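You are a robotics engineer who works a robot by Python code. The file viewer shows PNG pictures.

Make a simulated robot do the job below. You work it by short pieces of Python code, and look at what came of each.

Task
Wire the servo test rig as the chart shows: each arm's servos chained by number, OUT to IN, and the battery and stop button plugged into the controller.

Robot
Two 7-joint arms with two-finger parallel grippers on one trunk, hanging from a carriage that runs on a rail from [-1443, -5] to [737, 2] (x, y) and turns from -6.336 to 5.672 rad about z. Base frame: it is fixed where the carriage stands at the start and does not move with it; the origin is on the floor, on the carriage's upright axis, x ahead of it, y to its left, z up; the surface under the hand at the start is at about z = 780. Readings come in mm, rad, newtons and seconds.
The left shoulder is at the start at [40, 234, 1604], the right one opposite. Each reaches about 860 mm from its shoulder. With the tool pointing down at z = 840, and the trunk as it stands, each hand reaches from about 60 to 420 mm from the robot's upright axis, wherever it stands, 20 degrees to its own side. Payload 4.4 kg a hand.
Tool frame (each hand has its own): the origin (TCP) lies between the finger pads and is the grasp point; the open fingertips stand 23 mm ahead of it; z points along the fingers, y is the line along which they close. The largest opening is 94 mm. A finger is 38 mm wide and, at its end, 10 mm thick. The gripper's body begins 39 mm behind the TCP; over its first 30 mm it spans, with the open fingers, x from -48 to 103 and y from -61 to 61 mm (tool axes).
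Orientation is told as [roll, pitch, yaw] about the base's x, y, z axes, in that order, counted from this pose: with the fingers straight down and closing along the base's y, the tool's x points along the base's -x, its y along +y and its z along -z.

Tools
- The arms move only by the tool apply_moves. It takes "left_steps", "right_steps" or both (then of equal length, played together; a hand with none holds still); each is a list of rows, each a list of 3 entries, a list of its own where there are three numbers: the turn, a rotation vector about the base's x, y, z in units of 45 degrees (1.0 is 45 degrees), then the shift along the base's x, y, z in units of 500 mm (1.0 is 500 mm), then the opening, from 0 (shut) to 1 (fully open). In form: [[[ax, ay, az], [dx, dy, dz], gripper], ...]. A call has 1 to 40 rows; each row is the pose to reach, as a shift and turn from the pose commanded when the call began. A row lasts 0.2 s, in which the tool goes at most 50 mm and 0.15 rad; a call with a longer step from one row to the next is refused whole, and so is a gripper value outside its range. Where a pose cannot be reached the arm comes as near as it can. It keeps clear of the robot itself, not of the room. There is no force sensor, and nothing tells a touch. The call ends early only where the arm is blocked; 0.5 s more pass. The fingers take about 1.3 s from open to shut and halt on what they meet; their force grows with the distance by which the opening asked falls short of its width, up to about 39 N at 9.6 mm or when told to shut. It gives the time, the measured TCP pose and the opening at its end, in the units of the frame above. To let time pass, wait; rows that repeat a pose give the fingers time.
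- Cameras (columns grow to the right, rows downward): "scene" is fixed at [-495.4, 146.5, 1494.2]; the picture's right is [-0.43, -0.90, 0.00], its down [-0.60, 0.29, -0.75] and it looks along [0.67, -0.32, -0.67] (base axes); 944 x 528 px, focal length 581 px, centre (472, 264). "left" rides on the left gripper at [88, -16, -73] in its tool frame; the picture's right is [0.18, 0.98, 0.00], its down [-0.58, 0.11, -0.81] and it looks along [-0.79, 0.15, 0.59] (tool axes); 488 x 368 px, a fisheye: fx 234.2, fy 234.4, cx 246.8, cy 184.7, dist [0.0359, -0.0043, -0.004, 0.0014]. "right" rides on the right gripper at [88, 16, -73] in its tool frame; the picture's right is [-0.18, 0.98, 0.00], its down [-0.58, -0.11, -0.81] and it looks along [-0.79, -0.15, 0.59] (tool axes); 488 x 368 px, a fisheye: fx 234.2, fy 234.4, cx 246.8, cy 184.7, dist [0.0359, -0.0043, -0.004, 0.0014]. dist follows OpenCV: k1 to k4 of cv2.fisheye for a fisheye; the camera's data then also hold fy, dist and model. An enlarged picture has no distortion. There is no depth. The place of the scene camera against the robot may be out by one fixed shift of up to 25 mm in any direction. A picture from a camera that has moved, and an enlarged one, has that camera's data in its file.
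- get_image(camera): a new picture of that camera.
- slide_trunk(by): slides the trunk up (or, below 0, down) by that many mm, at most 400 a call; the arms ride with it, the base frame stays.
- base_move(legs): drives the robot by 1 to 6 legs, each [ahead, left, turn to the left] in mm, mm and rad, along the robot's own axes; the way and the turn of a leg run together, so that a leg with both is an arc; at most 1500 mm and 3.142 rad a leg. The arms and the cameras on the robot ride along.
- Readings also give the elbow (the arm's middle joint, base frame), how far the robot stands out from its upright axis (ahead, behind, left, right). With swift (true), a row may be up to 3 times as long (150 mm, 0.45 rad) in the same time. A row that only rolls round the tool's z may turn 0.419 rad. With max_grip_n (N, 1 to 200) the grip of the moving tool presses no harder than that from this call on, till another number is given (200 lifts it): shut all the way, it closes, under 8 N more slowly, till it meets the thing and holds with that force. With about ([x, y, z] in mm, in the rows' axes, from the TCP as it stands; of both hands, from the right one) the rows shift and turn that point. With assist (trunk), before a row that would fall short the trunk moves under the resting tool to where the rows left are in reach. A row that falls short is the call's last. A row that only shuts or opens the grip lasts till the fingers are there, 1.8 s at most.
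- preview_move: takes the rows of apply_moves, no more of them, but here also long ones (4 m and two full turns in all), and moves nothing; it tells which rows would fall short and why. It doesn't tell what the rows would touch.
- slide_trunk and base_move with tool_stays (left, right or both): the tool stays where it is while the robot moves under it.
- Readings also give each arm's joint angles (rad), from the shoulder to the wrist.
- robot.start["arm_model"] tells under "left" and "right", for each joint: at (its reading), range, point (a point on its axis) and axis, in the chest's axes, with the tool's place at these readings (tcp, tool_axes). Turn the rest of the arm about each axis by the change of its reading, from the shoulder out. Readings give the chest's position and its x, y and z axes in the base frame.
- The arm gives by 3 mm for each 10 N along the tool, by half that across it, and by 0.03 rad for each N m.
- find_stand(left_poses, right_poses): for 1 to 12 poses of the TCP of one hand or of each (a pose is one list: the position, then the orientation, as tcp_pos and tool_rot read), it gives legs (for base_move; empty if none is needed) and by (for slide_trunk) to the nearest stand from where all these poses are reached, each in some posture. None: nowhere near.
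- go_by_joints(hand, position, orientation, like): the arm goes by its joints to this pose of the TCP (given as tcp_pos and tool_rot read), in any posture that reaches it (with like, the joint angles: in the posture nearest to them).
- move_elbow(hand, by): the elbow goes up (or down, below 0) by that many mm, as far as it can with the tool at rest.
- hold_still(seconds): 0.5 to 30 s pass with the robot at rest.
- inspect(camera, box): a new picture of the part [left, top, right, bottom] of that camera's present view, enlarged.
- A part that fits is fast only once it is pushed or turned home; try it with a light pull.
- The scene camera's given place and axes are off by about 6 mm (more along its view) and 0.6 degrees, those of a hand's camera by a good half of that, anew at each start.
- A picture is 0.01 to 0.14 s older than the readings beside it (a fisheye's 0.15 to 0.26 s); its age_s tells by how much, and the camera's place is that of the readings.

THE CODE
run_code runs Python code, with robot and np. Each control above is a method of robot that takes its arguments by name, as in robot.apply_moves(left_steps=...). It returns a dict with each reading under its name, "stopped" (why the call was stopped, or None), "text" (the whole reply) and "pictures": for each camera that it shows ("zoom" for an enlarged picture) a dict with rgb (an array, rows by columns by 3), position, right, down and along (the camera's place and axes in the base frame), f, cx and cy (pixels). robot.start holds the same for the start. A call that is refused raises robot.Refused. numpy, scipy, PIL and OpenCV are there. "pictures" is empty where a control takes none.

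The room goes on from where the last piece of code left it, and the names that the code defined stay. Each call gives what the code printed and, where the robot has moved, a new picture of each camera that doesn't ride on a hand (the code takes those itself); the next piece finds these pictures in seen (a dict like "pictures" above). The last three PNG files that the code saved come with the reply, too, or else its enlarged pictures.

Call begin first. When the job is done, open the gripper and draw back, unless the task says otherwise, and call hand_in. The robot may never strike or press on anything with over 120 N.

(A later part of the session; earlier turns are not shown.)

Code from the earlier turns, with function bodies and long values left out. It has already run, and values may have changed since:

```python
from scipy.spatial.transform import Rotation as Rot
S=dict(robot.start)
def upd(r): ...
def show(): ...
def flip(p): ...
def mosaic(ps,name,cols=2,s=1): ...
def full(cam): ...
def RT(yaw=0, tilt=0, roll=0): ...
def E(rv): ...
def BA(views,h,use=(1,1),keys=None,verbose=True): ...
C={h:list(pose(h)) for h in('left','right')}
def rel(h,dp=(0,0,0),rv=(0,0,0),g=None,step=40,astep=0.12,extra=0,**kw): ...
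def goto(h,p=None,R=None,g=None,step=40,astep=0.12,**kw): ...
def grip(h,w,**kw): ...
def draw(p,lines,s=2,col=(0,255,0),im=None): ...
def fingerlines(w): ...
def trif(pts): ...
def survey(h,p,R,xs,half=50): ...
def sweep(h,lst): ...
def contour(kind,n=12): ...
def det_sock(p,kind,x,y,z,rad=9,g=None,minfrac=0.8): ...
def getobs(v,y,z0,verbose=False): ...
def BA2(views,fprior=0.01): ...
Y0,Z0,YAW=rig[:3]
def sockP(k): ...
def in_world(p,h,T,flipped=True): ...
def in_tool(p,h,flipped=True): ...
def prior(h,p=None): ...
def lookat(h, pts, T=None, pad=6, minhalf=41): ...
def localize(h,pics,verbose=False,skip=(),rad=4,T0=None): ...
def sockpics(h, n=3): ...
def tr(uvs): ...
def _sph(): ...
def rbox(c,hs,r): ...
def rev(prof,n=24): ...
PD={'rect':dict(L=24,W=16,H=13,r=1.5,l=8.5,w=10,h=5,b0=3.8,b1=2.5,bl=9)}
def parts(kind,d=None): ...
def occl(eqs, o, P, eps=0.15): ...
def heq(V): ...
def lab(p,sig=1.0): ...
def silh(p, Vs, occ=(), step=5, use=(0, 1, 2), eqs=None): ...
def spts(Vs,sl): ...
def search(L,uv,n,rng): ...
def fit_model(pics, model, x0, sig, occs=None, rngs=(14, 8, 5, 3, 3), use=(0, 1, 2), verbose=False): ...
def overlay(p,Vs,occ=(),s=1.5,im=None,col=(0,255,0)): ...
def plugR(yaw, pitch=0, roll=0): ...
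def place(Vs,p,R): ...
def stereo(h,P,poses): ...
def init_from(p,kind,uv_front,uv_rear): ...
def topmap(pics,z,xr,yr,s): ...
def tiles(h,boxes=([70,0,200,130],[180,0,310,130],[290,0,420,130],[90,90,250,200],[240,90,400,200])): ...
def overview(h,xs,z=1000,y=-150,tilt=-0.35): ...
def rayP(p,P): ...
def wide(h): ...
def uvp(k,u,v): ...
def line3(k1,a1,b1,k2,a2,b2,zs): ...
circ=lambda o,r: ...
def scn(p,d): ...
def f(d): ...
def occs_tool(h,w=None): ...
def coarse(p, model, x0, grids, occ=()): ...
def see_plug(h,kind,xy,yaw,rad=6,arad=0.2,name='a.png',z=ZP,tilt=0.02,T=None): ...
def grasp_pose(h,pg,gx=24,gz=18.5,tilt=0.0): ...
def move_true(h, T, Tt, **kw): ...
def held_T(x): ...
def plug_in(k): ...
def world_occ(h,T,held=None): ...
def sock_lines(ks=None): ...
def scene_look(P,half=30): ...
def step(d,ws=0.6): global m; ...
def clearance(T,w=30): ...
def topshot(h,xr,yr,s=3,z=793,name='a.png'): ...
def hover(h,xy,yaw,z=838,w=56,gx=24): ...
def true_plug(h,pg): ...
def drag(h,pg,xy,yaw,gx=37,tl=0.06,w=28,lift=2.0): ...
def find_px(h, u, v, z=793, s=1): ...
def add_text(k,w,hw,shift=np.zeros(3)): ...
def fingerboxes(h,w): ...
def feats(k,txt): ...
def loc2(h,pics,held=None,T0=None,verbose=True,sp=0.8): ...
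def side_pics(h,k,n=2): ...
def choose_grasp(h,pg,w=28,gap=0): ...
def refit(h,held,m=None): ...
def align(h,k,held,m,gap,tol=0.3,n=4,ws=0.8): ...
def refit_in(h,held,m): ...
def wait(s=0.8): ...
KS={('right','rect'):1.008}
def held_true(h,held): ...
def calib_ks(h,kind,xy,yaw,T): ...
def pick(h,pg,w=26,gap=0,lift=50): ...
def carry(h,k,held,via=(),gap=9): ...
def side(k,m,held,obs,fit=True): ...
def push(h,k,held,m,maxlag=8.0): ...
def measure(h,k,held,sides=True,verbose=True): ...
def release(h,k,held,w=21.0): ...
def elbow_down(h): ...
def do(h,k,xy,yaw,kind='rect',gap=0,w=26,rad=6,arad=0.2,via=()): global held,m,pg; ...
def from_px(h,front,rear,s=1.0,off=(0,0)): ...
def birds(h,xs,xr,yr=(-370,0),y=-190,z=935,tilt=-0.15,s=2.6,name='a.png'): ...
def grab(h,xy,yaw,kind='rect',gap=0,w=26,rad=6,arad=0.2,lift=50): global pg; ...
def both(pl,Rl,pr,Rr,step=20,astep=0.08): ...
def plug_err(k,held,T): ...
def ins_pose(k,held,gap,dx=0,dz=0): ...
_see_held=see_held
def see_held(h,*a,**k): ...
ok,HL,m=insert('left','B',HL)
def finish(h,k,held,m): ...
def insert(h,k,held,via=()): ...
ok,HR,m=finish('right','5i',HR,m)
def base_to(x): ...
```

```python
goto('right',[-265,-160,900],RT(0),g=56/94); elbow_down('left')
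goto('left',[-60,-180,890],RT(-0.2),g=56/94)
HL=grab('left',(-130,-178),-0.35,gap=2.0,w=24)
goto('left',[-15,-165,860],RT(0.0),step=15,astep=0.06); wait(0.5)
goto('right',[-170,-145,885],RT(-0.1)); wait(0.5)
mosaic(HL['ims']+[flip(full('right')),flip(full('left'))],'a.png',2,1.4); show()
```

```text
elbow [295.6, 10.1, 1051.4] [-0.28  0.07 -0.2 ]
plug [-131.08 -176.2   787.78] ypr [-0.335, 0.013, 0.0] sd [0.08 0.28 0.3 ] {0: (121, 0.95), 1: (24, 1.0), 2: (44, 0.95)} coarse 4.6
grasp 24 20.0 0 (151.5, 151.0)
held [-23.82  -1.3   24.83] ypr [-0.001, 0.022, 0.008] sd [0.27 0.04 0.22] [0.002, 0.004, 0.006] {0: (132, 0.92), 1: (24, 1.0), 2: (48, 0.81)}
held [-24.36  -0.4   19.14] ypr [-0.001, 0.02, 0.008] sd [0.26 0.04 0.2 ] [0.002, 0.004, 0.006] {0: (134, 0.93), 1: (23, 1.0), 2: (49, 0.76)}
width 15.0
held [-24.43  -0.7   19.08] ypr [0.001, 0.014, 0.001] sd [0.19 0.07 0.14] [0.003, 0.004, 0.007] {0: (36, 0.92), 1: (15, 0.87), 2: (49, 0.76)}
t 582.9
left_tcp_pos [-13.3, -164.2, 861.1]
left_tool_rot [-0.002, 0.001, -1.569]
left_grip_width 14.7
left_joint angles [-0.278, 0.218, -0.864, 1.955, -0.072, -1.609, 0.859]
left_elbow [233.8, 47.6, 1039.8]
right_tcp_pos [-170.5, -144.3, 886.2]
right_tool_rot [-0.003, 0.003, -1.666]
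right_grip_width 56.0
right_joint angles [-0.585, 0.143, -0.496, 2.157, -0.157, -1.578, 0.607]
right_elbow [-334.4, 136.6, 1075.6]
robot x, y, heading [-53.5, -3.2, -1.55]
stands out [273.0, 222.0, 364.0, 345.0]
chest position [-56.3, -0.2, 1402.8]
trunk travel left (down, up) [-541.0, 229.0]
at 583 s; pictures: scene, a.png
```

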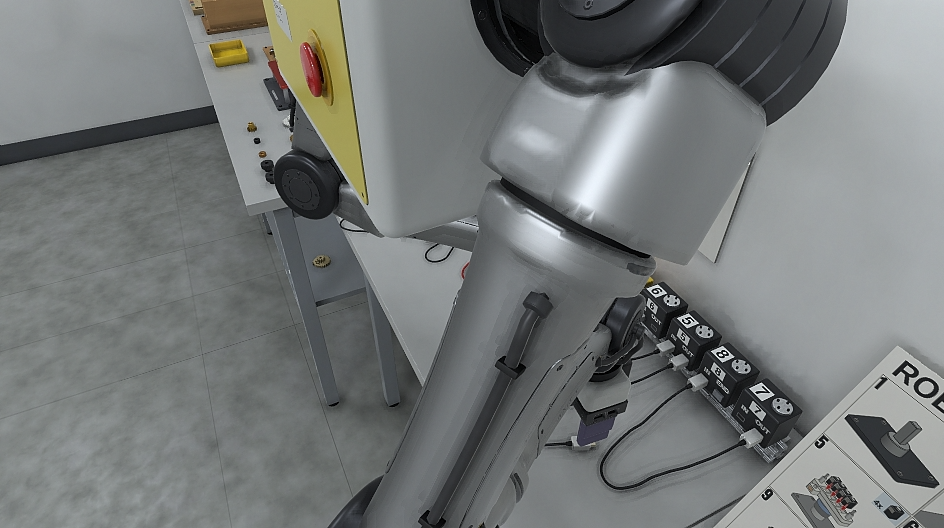

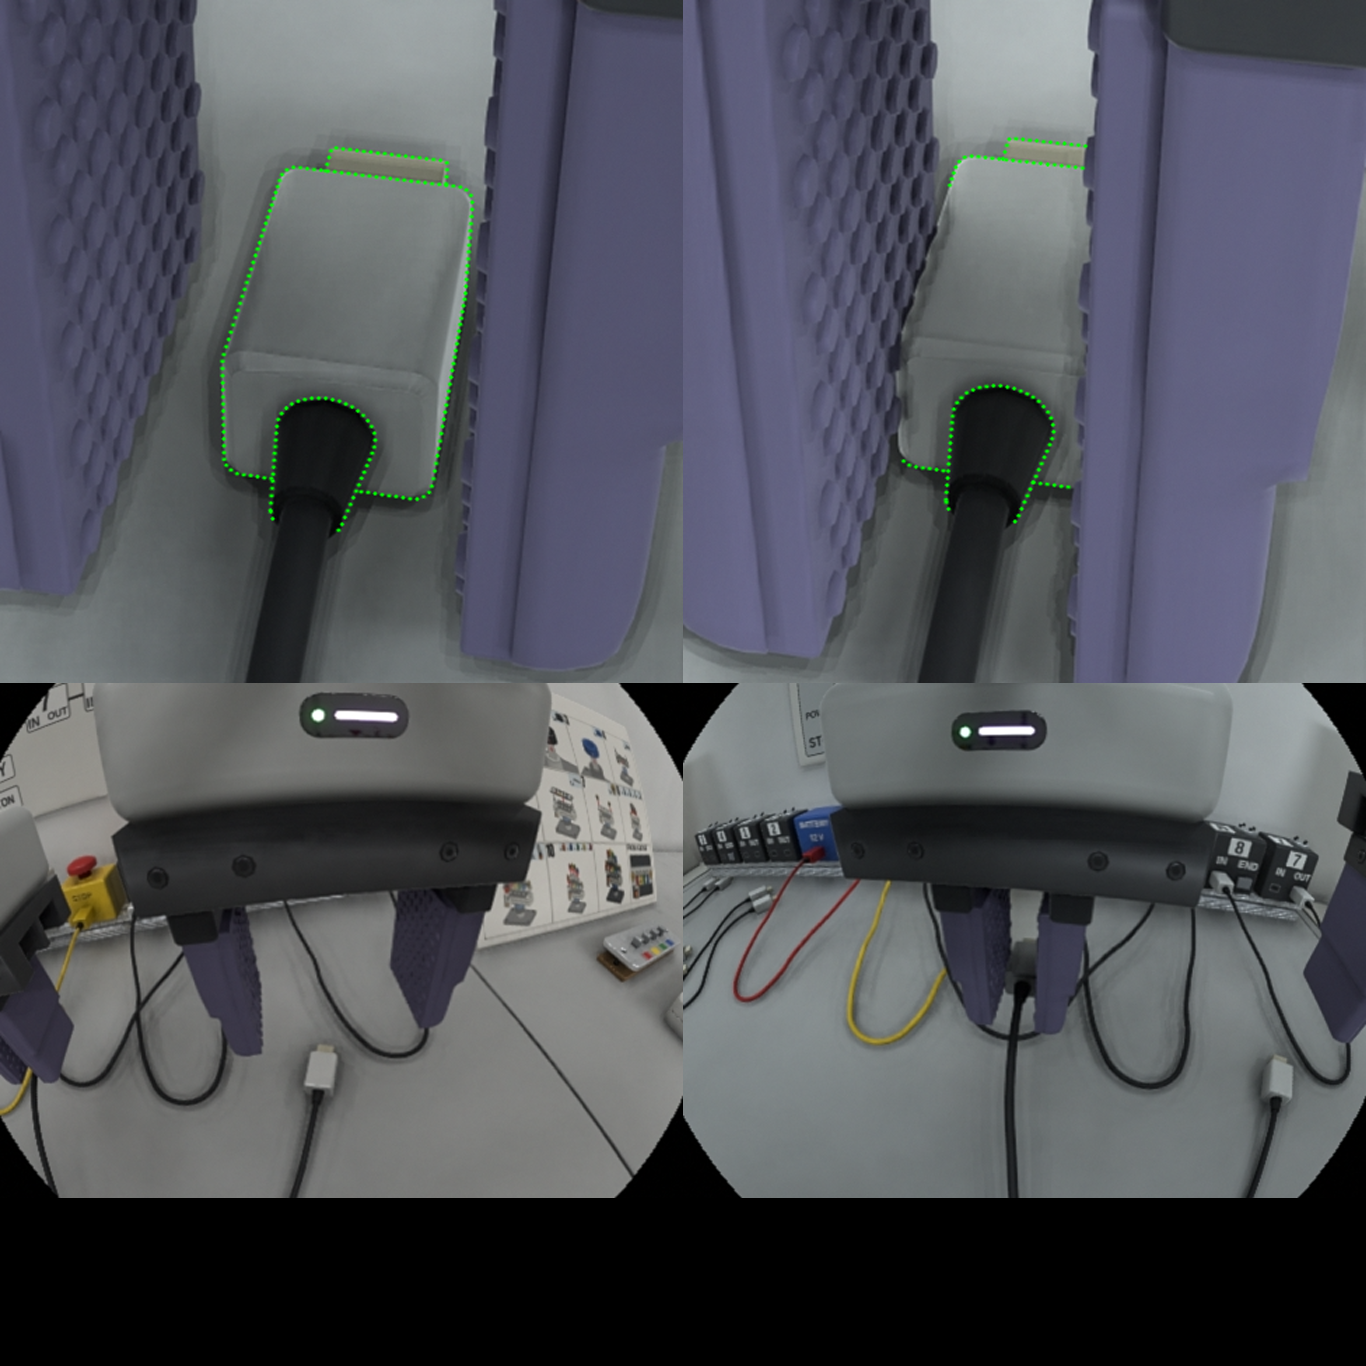

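```python
xy,yaw=from_px('right',(324,1055),(319,1083),1.4,(0,683))
goto('left',[0,-165,860],step=10)
HR=grab('right',xy,yaw,rad=8,arad=0.3)
both([-50,-190,960],RT(0),[-220,-190,960],RT(0))
both([-61,-300,940],RT(0),[-235,-300,940],RT(0))
both([-61,-305,866],RT(0),[-239,-305,866],RT(0))
mosaic(HR['ims']+[flip(full('right')),flip(full('left'))],'b.png',2,1.3)
ok,HL,m=insert('left','6o',HL); print(ok)
```

```text
guess [-169.59 -168.86] -0.4072661298456096 19.456102214841348
plug [-170.13 -170.11  787.71] ypr [-0.458, 0.009, 0.001] sd [0.15 0.26 0.31] {0: (113, 0.93), 1: (22, 1.0), 2: (41, 0.9)} coarse 4.7
grasp 24 18.0 0 (156.6, 112.3)
held [-23.29   1.18  22.2 ] ypr [-0.003, 0.015, -0.008] sd [0.23 0.04 0.19] [0.002, 0.004, 0.005] {0: (142, 0.93), 1: (25, 1.0), 2: (51, 0.84)}
held [-24.35   0.77  17.81] ypr [-0.002, 0.013, -0.007] sd [0.23 0.04 0.18] [0.002, 0.004, 0.005] {0: (143, 0.92), 1: (25, 1.0), 2: (52, 0.83)}
width 14.5
held [-24.37   1.01  17.79] ypr [-0.005, 0.012, -0.001] sd [0.17 0.07 0.14] [0.003, 0.004, 0.007] {0: (57, 0.82), 1: (16, 1.0), 2: (52, 0.77)}
held [-24.45  -0.7   19.05] ypr [0.0, 0.01, 0.001] sd [0.12 0.06 0.09] [0.002, 0.004, 0.004] {0: (37, 0.89), 1: (15, 0.27), 2: (49, 0.98)}
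clear (12.2, 219.6) (6.6, 219.6)
   tip-socket [ 2.62 12.05 21.57] ang [ 3.  4. -1.] inl 314 / 314 sd [0.08 0.06 0.07]
loc 6o:26/26 6o':30/31 5i':43/43 5o':61/61 stop':61/61 T [ -60.87 -316.55  839.63] corr [ 1.22  0.31 -0.73] sd [0.06 0.06 0.07]
   tip-socket [-0.59  9.21 -1.26] ang [ 3.  4. -1.] inl 221 / 222 sd [0.06 0.06 0.07]
held [-24.45  -0.71  19.06] ypr [-0.0, 0.01, 0.001] sd [0.12 0.06 0.09] [0.002, 0.004, 0.004] {0: (36, 0.89), 1: (14, 0.21), 2: (47, 1.0)}
   tip-socket [-0.04  2.42  0.51] ang [ 3.  4. -2.] inl 337 / 344 sd [0.06 0.05 0.06]
   tip-socket [0.01 2.44 0.48] ang [ 3.  4. -2.] inl 335 / 344 sd [0.06 0.05 0.06]
   tip-socket [-1.2  -0.37 -2.19] ang [ 3.  4. -2.] inl 124 / 345 sd [0.09 0.09 0.08]
   tip-socket [0.7  6.02 1.18] ang [ 2.  4. -2.] inl 326 / 336 sd [0.06 0.05 0.06]
   tip-socket [0.04 3.67 0.  ] ang [ 3.  4. -2.] inl 344 / 347 sd [0.06 0.05 0.06]
held [-24.46  -0.72  19.05] ypr [-0.001, 0.009, 0.001] sd [0.12 0.07 0.09] [0.003, 0.004, 0.004] {0: (36, 0.89), 1: (14, 0.14), 2: (47, 1.0)}
   step 3.0 depth -0.66 x 0.18 z 0.06 lag [-0.11 -0.04 -0.  ] inl 332/341
   step 3.0 depth 0.98 x -0.13 z 0.03 lag [ 0.15 -1.34 -0.11] inl 315/325
   step 3.0 depth 2.38 x -0.38 z 0.07 lag [ 0.52 -2.89 -0.23] inl 319/326
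   step 3.0 depth 3.32 x -0.42 z -0.02 lag [ 0.51 -4.86 -0.26] inl 314/325
   step 1.5 depth 5.64 x -0.38 z 0.03 lag [ 0.53 -4.12 -0.25] inl 315/326
   step 1.5 depth 6.95 x -0.43 z -0.01 lag [ 0.67 -4.32 -0.17] inl 310/323
   step 1.5 depth 7.58 x -0.37 z 0.02 lag [ 0.5  -5.12 -0.26] inl 307/318
   step 1.5 depth 7.71 x -0.36 z 0.00 lag [ 0.53 -6.47 -0.3 ] inl 311/322
   pull test: depth 7.71 -> 7.62 [0.48 1.61 0.09]
SEATED 6o front gap -0.68 [-0.26 -7.87 -0.02] [-5. -9.  1.] {0: (119, 0.87), 2: (49, 1.0)}
True
at 626 s; pictures: scene, b.png, a.png
```

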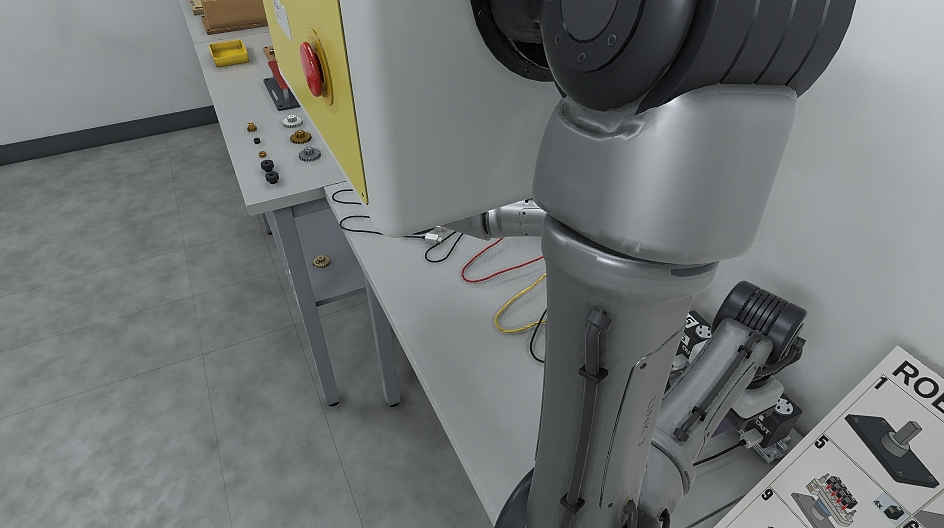

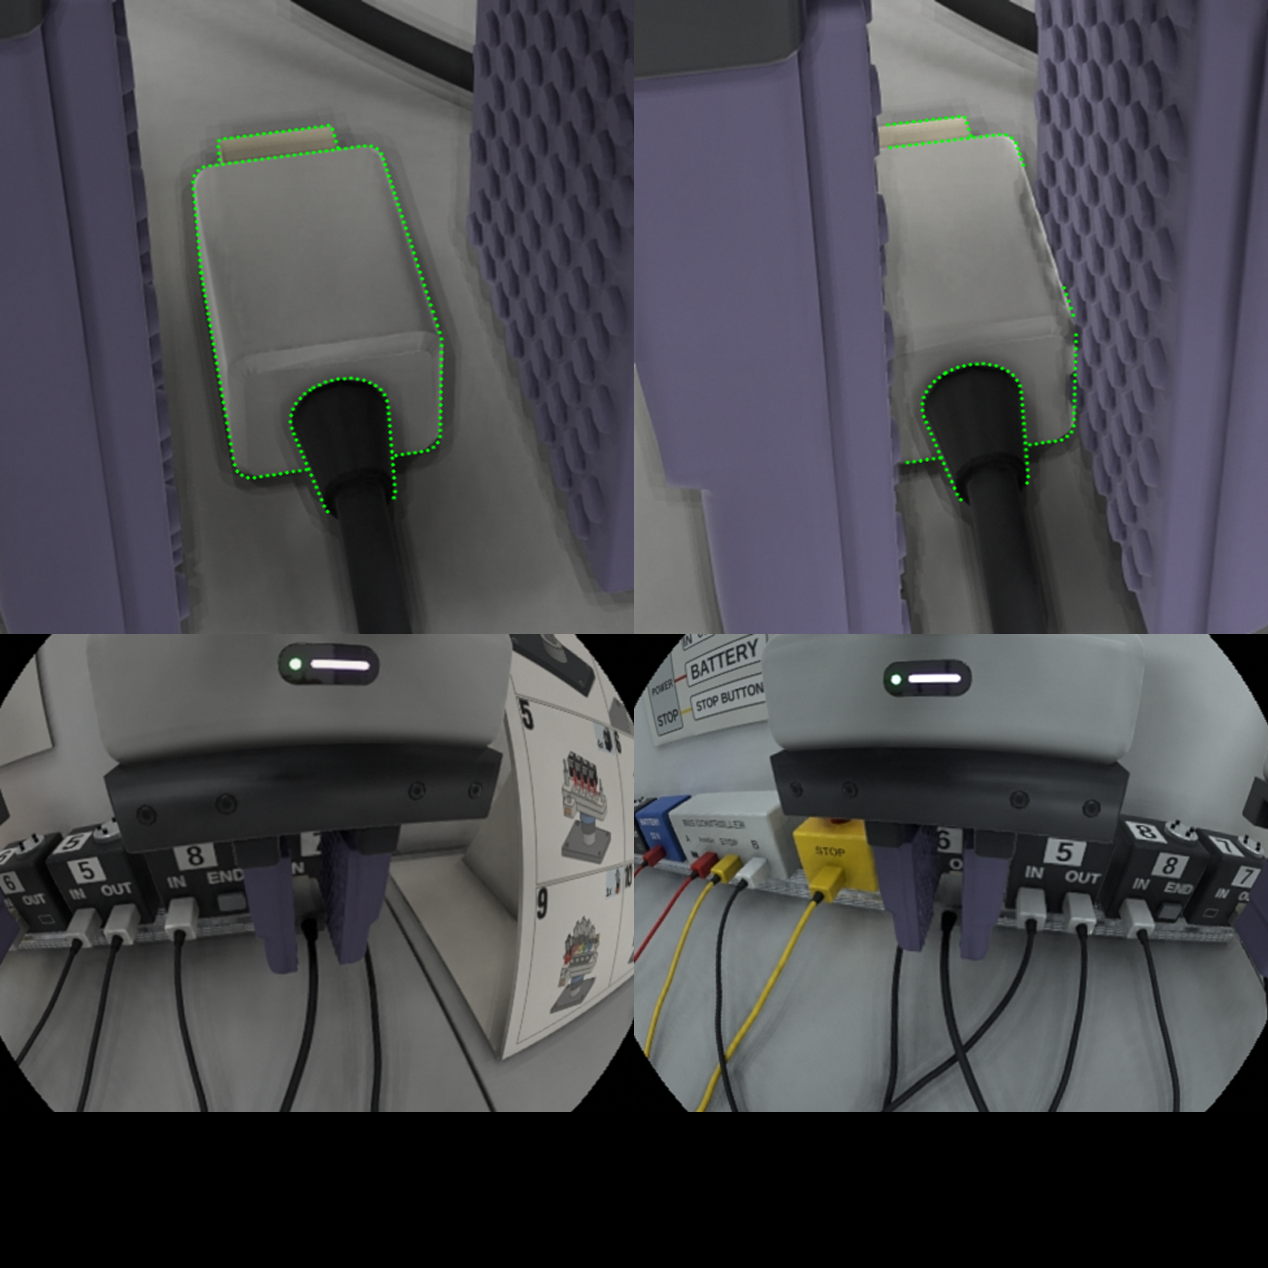

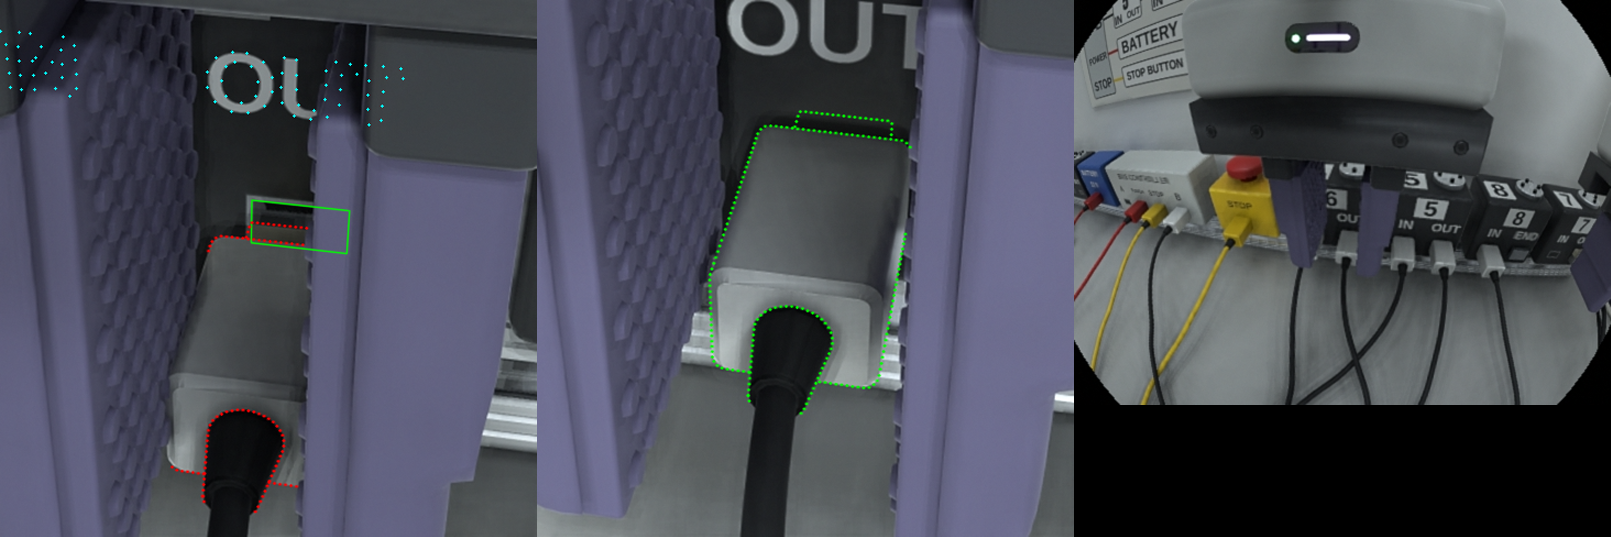

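```python
_loc2=loc2
def loc2(h,pics,held=None,T0=None,verbose=True,sp=0.8):
    T0=T0 or prior(h,pics[0]); best=None
    for d in ([0,0,0],[0,0,1.2],[0,0,-1.2],[1.2,0,0],[-1.2,0,0],[1.2,0,1.2],[-1.2,0,-1.2],[1.2,0,-1.2],[-1.2,0,1.2]):
        r=_loc2(h,pics,held,(T0[0]+d,T0[1]),verbose and best is None,sp); n=np.sum(list(r[1].values()) or [(0,1)],0)
        if best is None or n[0]>best[0]: best=(n[0],r)
        if n[0]>0.85*n[1]: break
    return best[1]
goto('left',[20,-260,910],RT(0))
ok,HR,m=insert('right','7i',HR); print(ok)
```

```text
held [-24.37   1.01  17.79] ypr [-0.006, 0.011, -0.001] sd [0.11 0.05 0.09] [0.002, 0.003, 0.004] {0: (64, 0.62), 1: (16, 1.0), 2: (52, 0.83)}
clear (10.8, 37.7) (6.0, 37.7)
   tip-socket [-0.15 13.47 20.39] ang [ 1.  3. -4.] inl 196 / 214 sd [0.08 0.21 0.16]
loc 7i:18/18 7i':16/16 8i':28/28 8e':42/43 T [-241.24 -318.77  839.18] corr [-0.12  0.49 -0.43] sd [0.07 0.16 0.12]
   tip-socket [ 0.63  7.7  -0.18] ang [ 1.  2. -4.] inl 104 / 105 sd [0.07 0.16 0.12]
held [-24.42   1.    17.73] ypr [-0.006, 0.006, -0.002] sd [0.11 0.05 0.09] [0.002, 0.003, 0.004] {0: (56, 0.75), 1: (15, 1.0), 2: (48, 1.0)}
   tip-socket [-0.44  3.47 -0.2 ] ang [-4.  3. -4.] inl 137 / 159 sd [0.07 0.19 0.13]
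   tip-socket [ 0.56  2.84 -0.32] ang [-4.  4. -3.] inl 161 / 172 sd [0.06 0.14 0.11]
   tip-socket [ 0.51  2.85 -0.34] ang [-4.  4. -3.] inl 159 / 170 sd [0.06 0.14 0.11]
   tip-socket [-0.45  3.56 -0.27] ang [-4.  4. -4.] inl 144 / 158 sd [0.07 0.19 0.13]
   tip-socket [ 0.15  2.06 -0.38] ang [-4.  3. -4.] inl 168 / 181 sd [0.06 0.14 0.11]
held [-24.42   1.01  17.72] ypr [-0.006, 0.006, -0.002] sd [0.12 0.06 0.09] [0.002, 0.004, 0.004] {0: (57, 0.74), 1: (15, 0.8), 2: (48, 1.0)}
   step 3.0 depth -0.21 x -0.56 z 0.44 lag [ 0.64 -1.18 -0.83] inl 179/190
   step 3.0 depth 0.74 x -0.40 z 0.51 lag [ 0.55 -3.15 -1.02] inl 196/215
   step 3.0 depth 2.59 x -0.18 z 0.41 lag [ 0.32 -4.28 -0.99] inl 210/221
   step 1.5 depth 2.94 x -0.13 z 0.41 lag [ 0.22 -5.34 -1.08] inl 210/221
   step 1.5 depth 5.70 x 0.03 z 0.41 lag [ 0.09 -4.16 -1.  ] inl 211/223
   step 1.5 depth 6.99 x 0.08 z 0.31 lag [ 0.08 -4.3  -0.91] inl 213/224
   step 1.5 depth 7.18 x 0.08 z 0.30 lag [ 0.09 -5.59 -0.97] inl 211/223
   pull test: depth 7.18 -> 7.15 [ 0.06  1.79 -0.77]
SEATED 7i front gap -0.09 [ 0.1  -7.28  0.28] [-2.  6. -3.] {0: (120, 0.85), 2: (51, 0.98)}
True
at 654 s; pictures: scene, a.png
```

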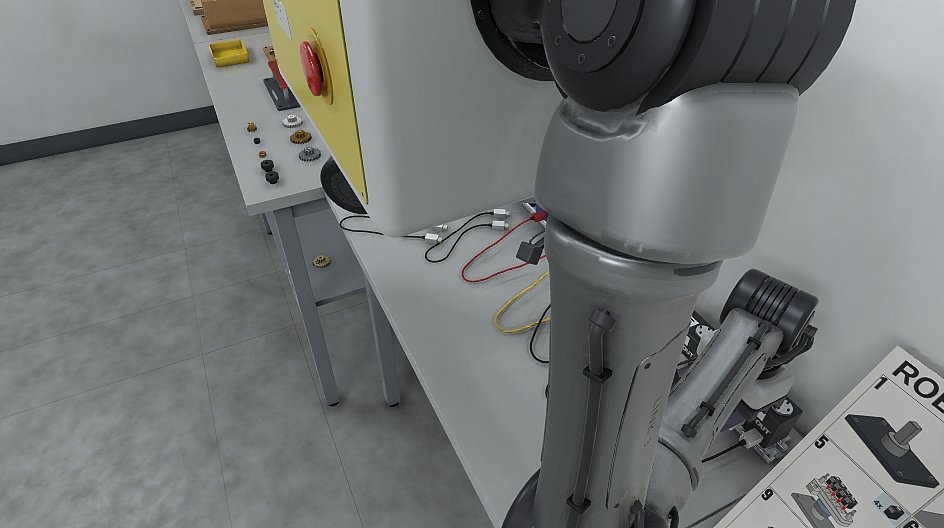

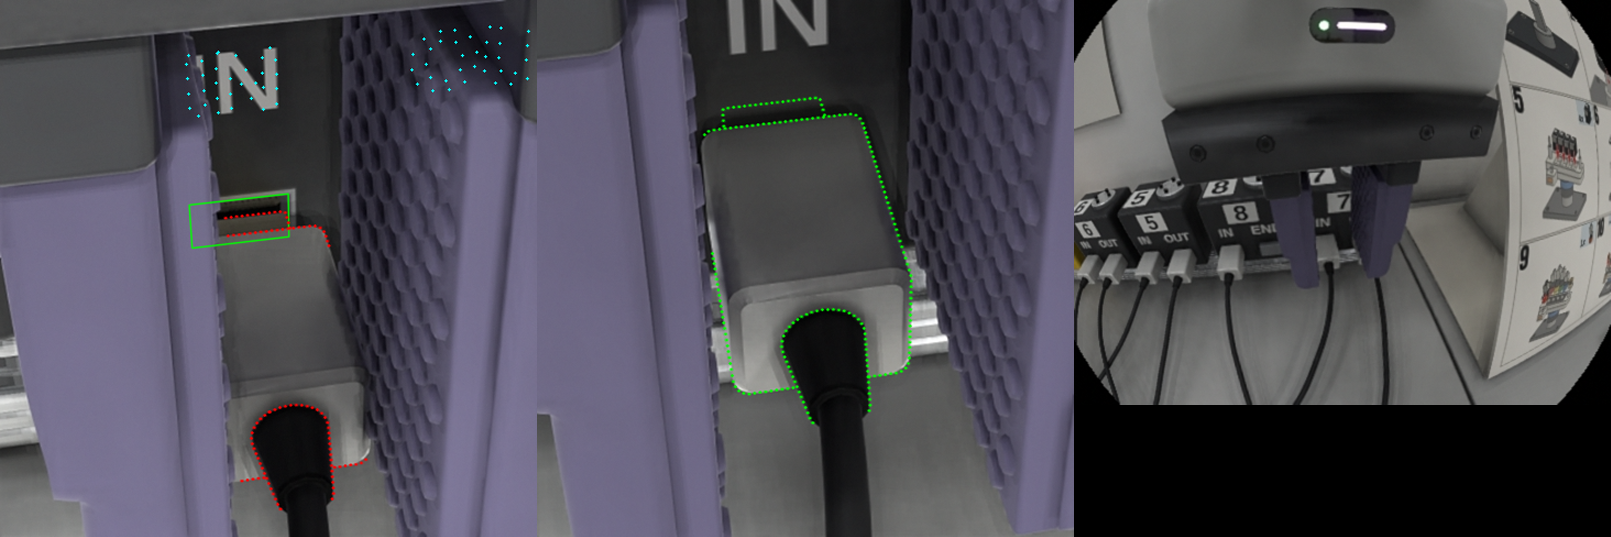

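```python
both([40,-245,925],RT(0),[-190,-245,925],RT(0))
base_to(380); elbow_down('left'); elbow_down('right')
goto('right',[170,-245,925],RT(0))
pics=birds('left',[490,360],(230,610),(-370,-60),s=3.6); show()
```

```text
[381.4, -1.5, -1.549] None
elbow [687.6, 5.1, 1038.6] [-0.14  0.31 -0.68]
elbow [102.3, 46.1, 1042.4] [-0.12 -0.11 -0.35]
[592.1, 9.5, 1032.4]
t 664.4
left_tcp_pos [359.7, -191.7, 936.9]
left_tool_rot [0.0, 0.148, -1.568]
left_grip_width 93.9
left_joint angles [-0.169, 0.005, -0.855, 1.983, -0.016, -1.969, 0.834]
left_elbow [592.1, 9.5, 1032.4]
right_tcp_pos [171.3, -242.8, 923.0]
right_tool_rot [0.001, -0.003, -1.57]
right_grip_width 20.8
right_joint angles [-0.377, 0.269, -0.26, 2.196, 0.148, -1.752, 0.389]
right_elbow [50.4, 59.5, 1057.7]
robot x, y, heading [381.4, -1.5, -1.549]
stands out [290.0, 138.0, 305.0, 394.0]
chest position [379.2, 1.4, 1404.0]
trunk travel left (down, up) [-541.0, 229.0]
at 664 s; pictures: scene, a.png
```

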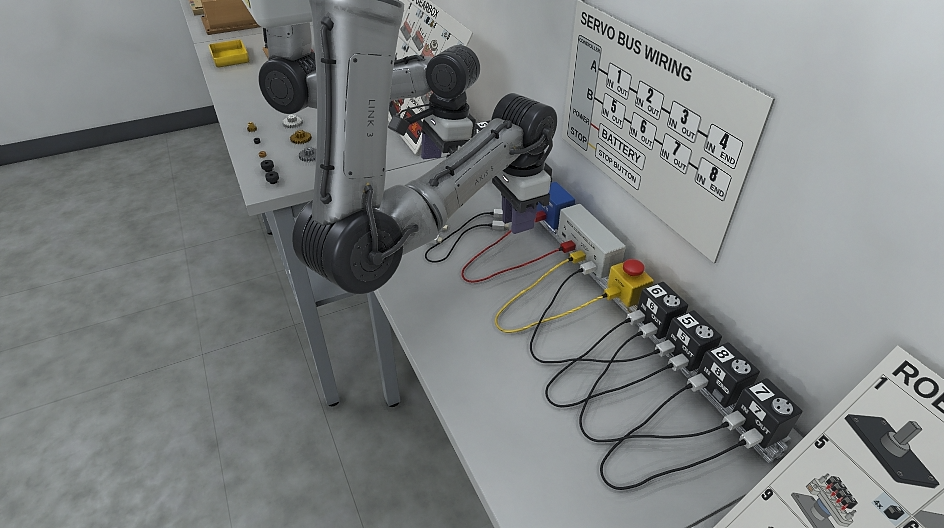

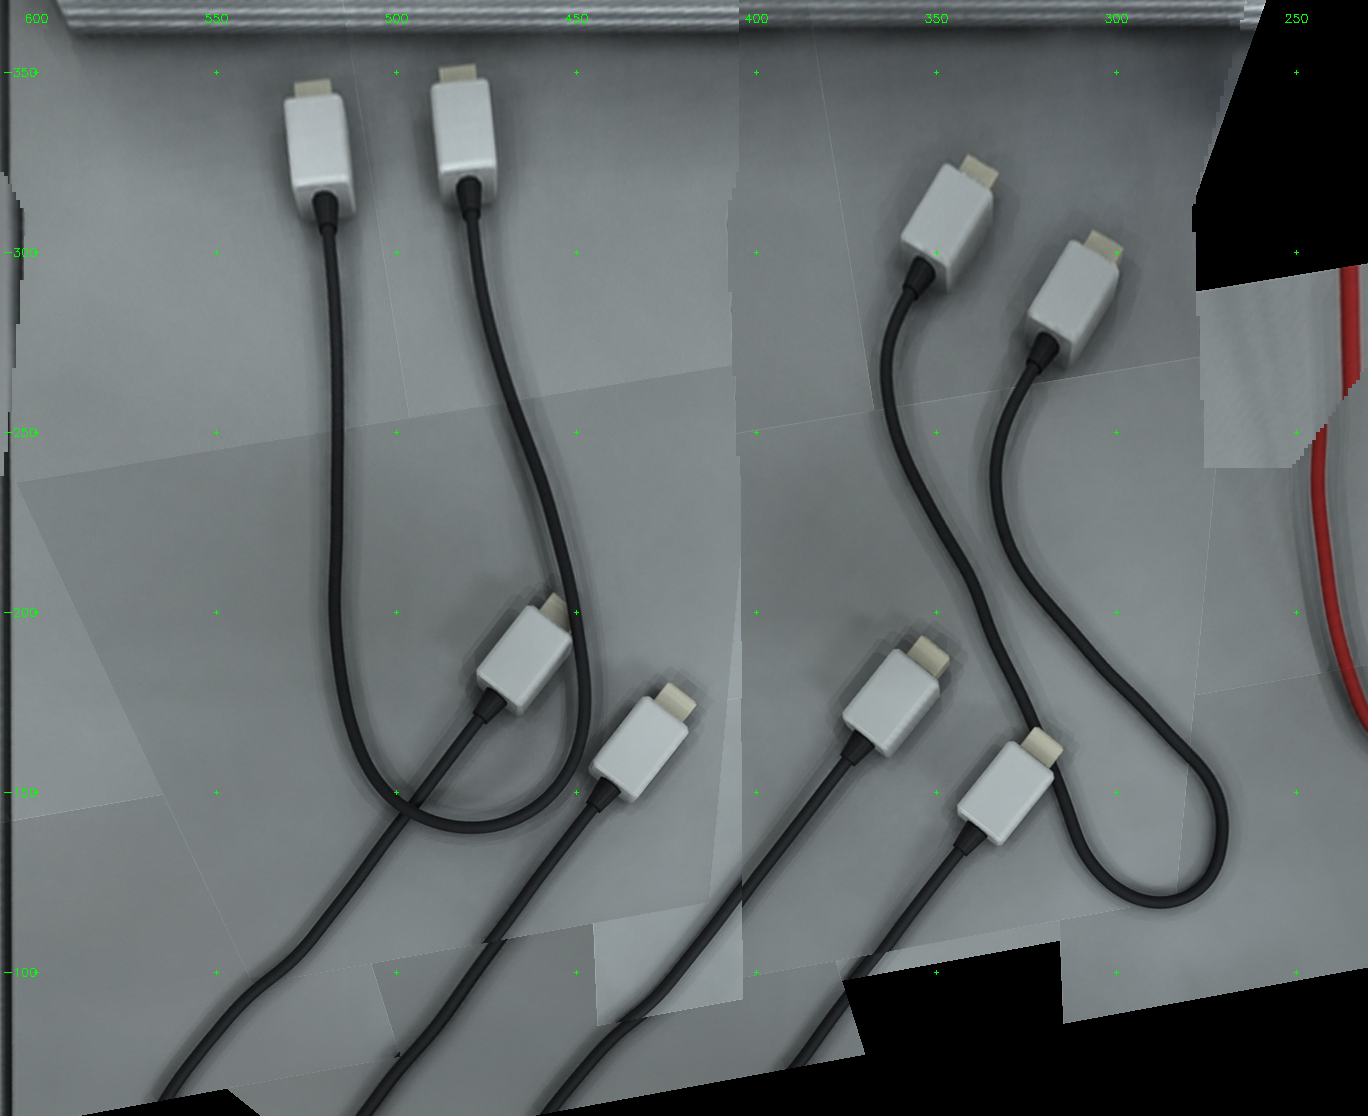

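```python
goto('left',[500,-230,910],RT(0),g=56/94)
HR=grab('right',(306,-297),-0.53)
goto('right',[195,-280,866],RT(-0.2),step=15,astep=0.06)
goto('left',[355,-270,885],RT(-0.4)); wait(0.5)
mosaic(HR['ims']+[flip(full('right')),flip(full('left'))],'a.png',2,1.4)
```

```text
plug [ 308.56 -293.18  788.63] ypr [-0.548, 0.008, -0.001] sd [0.15 0.2  0.27] {0: (127, 0.96), 1: (25, 1.0), 2: (46, 0.96)} coarse 4.3
grasp 24 18.0 0 (31.8, 231.9)
held [-24.29   1.16  22.84] ypr [-0.002, 0.013, -0.01] sd [0.26 0.04 0.22] [0.002, 0.004, 0.006] {0: (140, 0.86), 1: (25, 0.96), 2: (52, 0.85)}
held [-24.87   0.78  17.59] ypr [-0.002, 0.01, -0.006] sd [0.25 0.04 0.2 ] [0.002, 0.004, 0.006] {0: (142, 0.81), 1: (25, 0.92), 2: (52, 0.87)}
width 14.7
held [-24.94   0.92  17.55] ypr [-0.011, 0.01, 0.0] sd [0.17 0.07 0.14] [0.002, 0.003, 0.006] {0: (59, 0.58), 1: (16, 1.0), 2: (52, 0.9)}
at 681 s; pictures: scene, a.png
```

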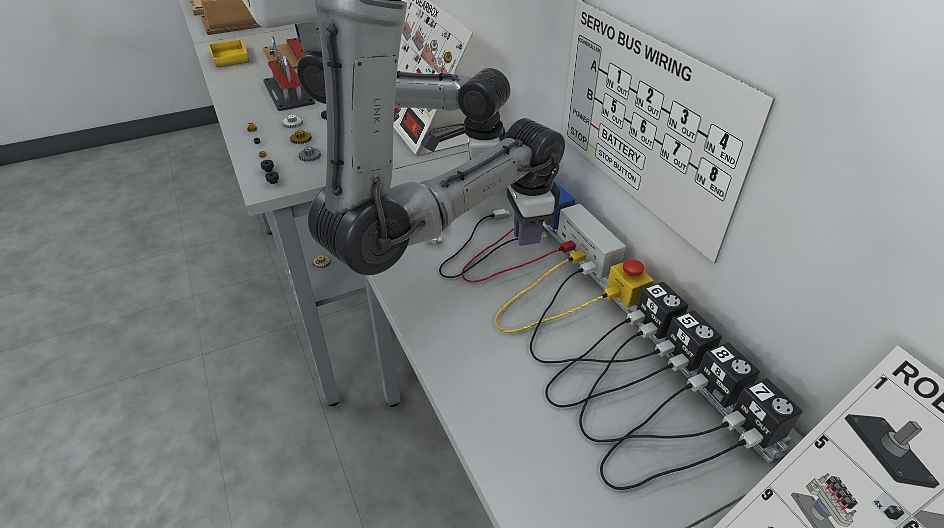

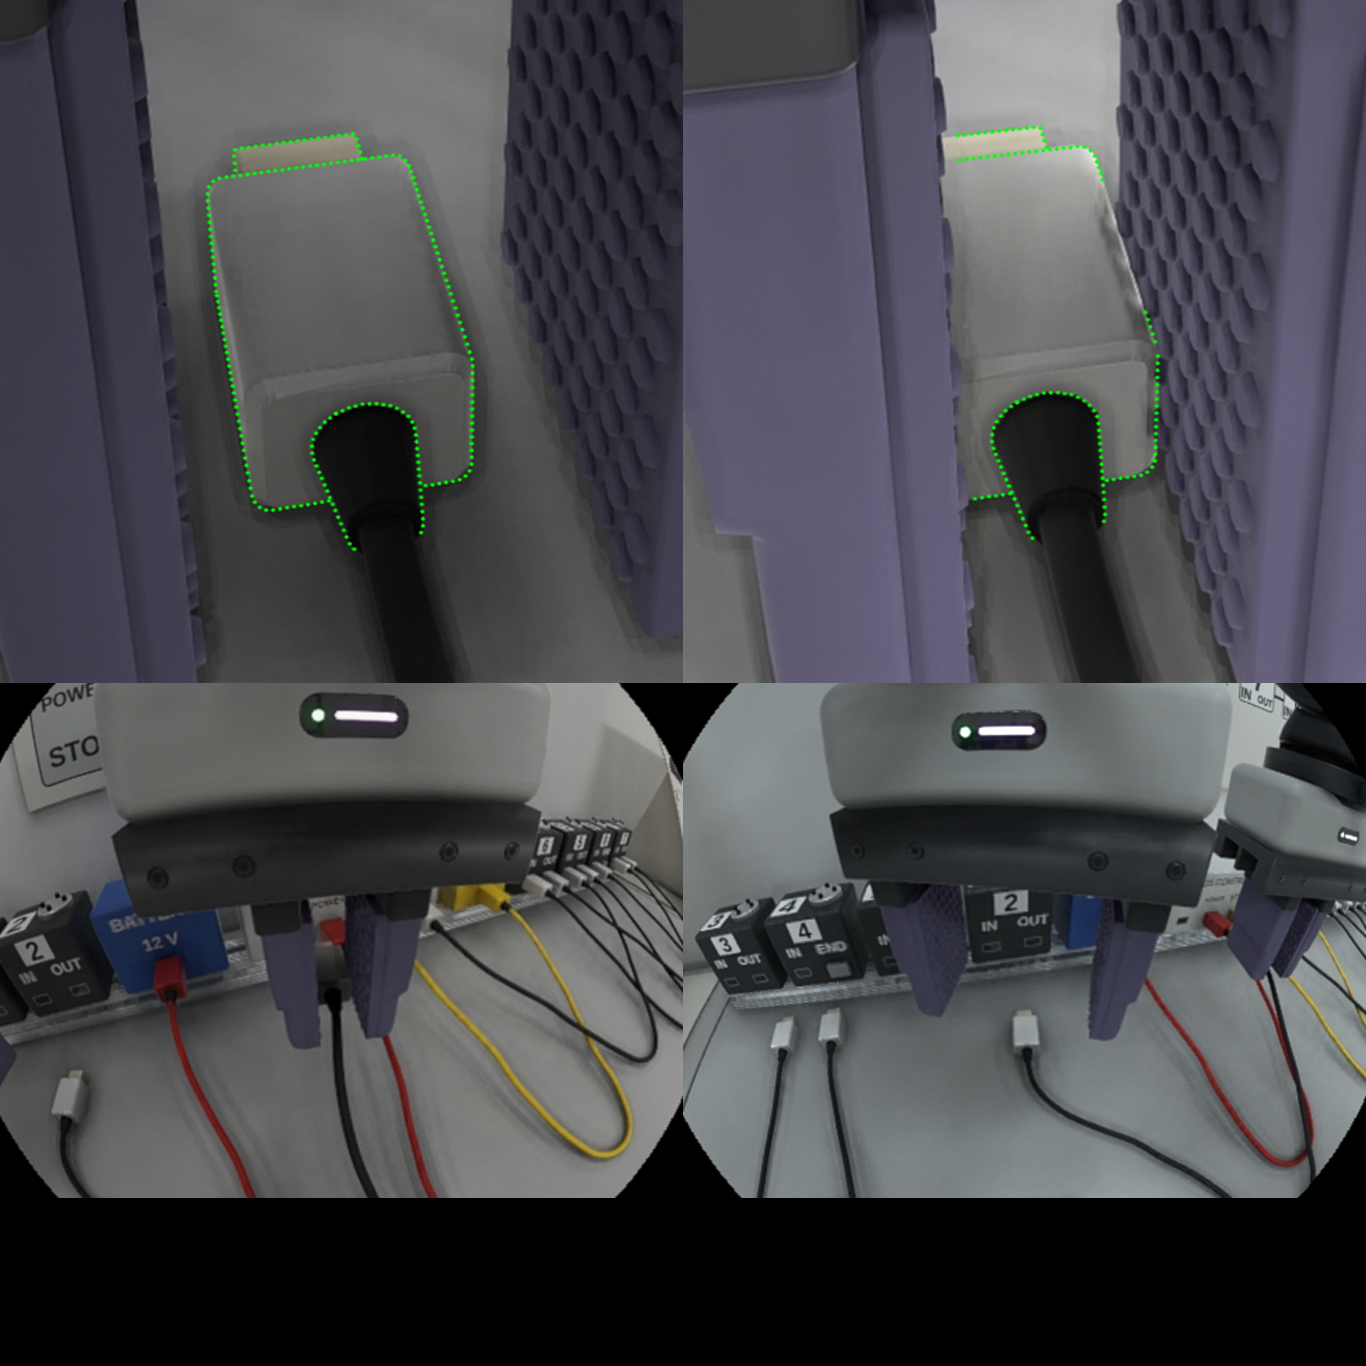

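```python
xy,yaw=from_px('left',(1025,1018),(1027,1038),1.4,(683,683))
HL=grab('left',xy,yaw,rad=8,arad=0.3)
both([400,-290,920],RT(0),[197,-290,920],RT(0))
both([428,-305,866],RT(0),[197,-305,866],RT(0))
mosaic(HL['ims']+[flip(full('right')),flip(full('left'))],'b.png',2,1.2)
ok,HL,m=insert('left','1i',HL); print(ok)
```

```text
guess [ 344.26 -313.6 ] -0.15243620314909503 16.54437995156155
plug [ 344.48 -314.44  787.61] ypr [-0.157, 0.01, -0.0] sd [0.04 0.32 0.32] {0: (113, 0.95), 1: (22, 1.0), 2: (41, 0.8)} coarse 4.7
grasp 24 18.0 0 (15.7, 232.3)
held [-23.08  -0.61  21.11] ypr [-0.001, 0.014, 0.007] sd [0.25 0.04 0.2 ] [0.002, 0.004, 0.006] {0: (135, 0.92), 1: (24, 1.0), 2: (48, 0.75)}
held [-23.26  -0.9   18.17] ypr [-0.001, 0.016, 0.009] sd [0.26 0.04 0.2 ] [0.002, 0.004, 0.006] {0: (136, 0.9), 1: (23, 1.0), 2: (50, 0.64)}
width 14.9
held [-23.3   -0.66  18.12] ypr [0.005, 0.008, -0.001] sd [0.18 0.08 0.14] [0.003, 0.004, 0.007] {0: (35, 0.91), 1: (15, 0.93), 2: (50, 0.76)}
held [-23.3   -0.65  18.11] ypr [0.005, 0.006, -0.001] sd [0.12 0.06 0.09] [0.002, 0.004, 0.004] {0: (35, 0.8), 1: (16, 0.94), 2: (50, 1.0)}
clear (11.2, 155.9) (5.3, 155.9)
   tip-socket [ 1.19 10.99 20.29] ang [-1. -3.  0.] inl 479 / 479 sd [0.06 0.05 0.06]
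loc 1i:26/26 1i':27/27 1o:38/38 2i:48/48 1o':18/18 2i':45/45 3o:44/44 4i:48/48 4i':51/51 3o':31/31 T [ 428.69 -316.    840.45] corr [ 0.37 -0.07  0.09] sd [0.06 0.05 0.07]
   tip-socket [-0.28  9.95  0.53] ang [-1. -3.  0.] inl 376 / 376 sd [0.06 0.05 0.07]
held [-23.31  -0.66  18.1 ] ypr [0.004, 0.005, -0.001] sd [0.12 0.06 0.09] [0.002, 0.004, 0.004] {0: (34, 0.88), 1: (15, 0.27), 2: (47, 1.0)}
   tip-socket [-1.23  2.68 -0.54] ang [-2. -3. -0.] inl 434 / 434 sd [0.05 0.04 0.06]
   tip-socket [-0.64  2.81 -0.55] ang [-2. -3. -0.] inl 440 / 440 sd [0.05 0.04 0.06]
   tip-socket [-0.1   3.02  0.16] ang [-2. -3. -0.] inl 455 / 455 sd [0.05 0.04 0.06]
held [-23.29  -0.66  18.11] ypr [0.004, 0.007, -0.0] sd [0.12 0.07 0.09] [0.003, 0.004, 0.004] {0: (34, 0.88), 1: (15, 0.73), 2: (47, 1.0)}
   step 3.0 depth -0.63 x 0.09 z 0.18 lag [-0.24 -0.65 -0.02] inl 445/445
   step 3.0 depth 0.83 x 0.51 z 0.14 lag [-0.61 -2.14 -0.09] inl 435/440
   step 3.0 depth 2.73 x 0.08 z 0.19 lag [-0.22 -3.23 -0.18] inl 428/428
   step 3.0 depth 3.49 x 0.05 z 0.14 lag [-0.24 -5.36 -0.24] inl 434/434
   step 1.5 depth 6.56 x -0.09 z 0.19 lag [-0.08 -3.85 -0.22] inl 448/448
   step 1.5 depth 7.30 x -0.08 z 0.19 lag [-0.17 -4.56 -0.26] inl 457/457
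   step 1.5 depth 7.43 x -0.07 z 0.14 lag [-0.11 -5.87 -0.29] inl 457/457
   pull test: depth 7.43 -> 7.42 [-0.14  1.79 -0.02]
SEATED 1i front gap -0.47 [-0.09 -7.66  0.04] [-4.  4. -0.] {0: (91, 0.86), 2: (50, 1.0)}
True
at 717 s; pictures: scene, b.png, a.png
```

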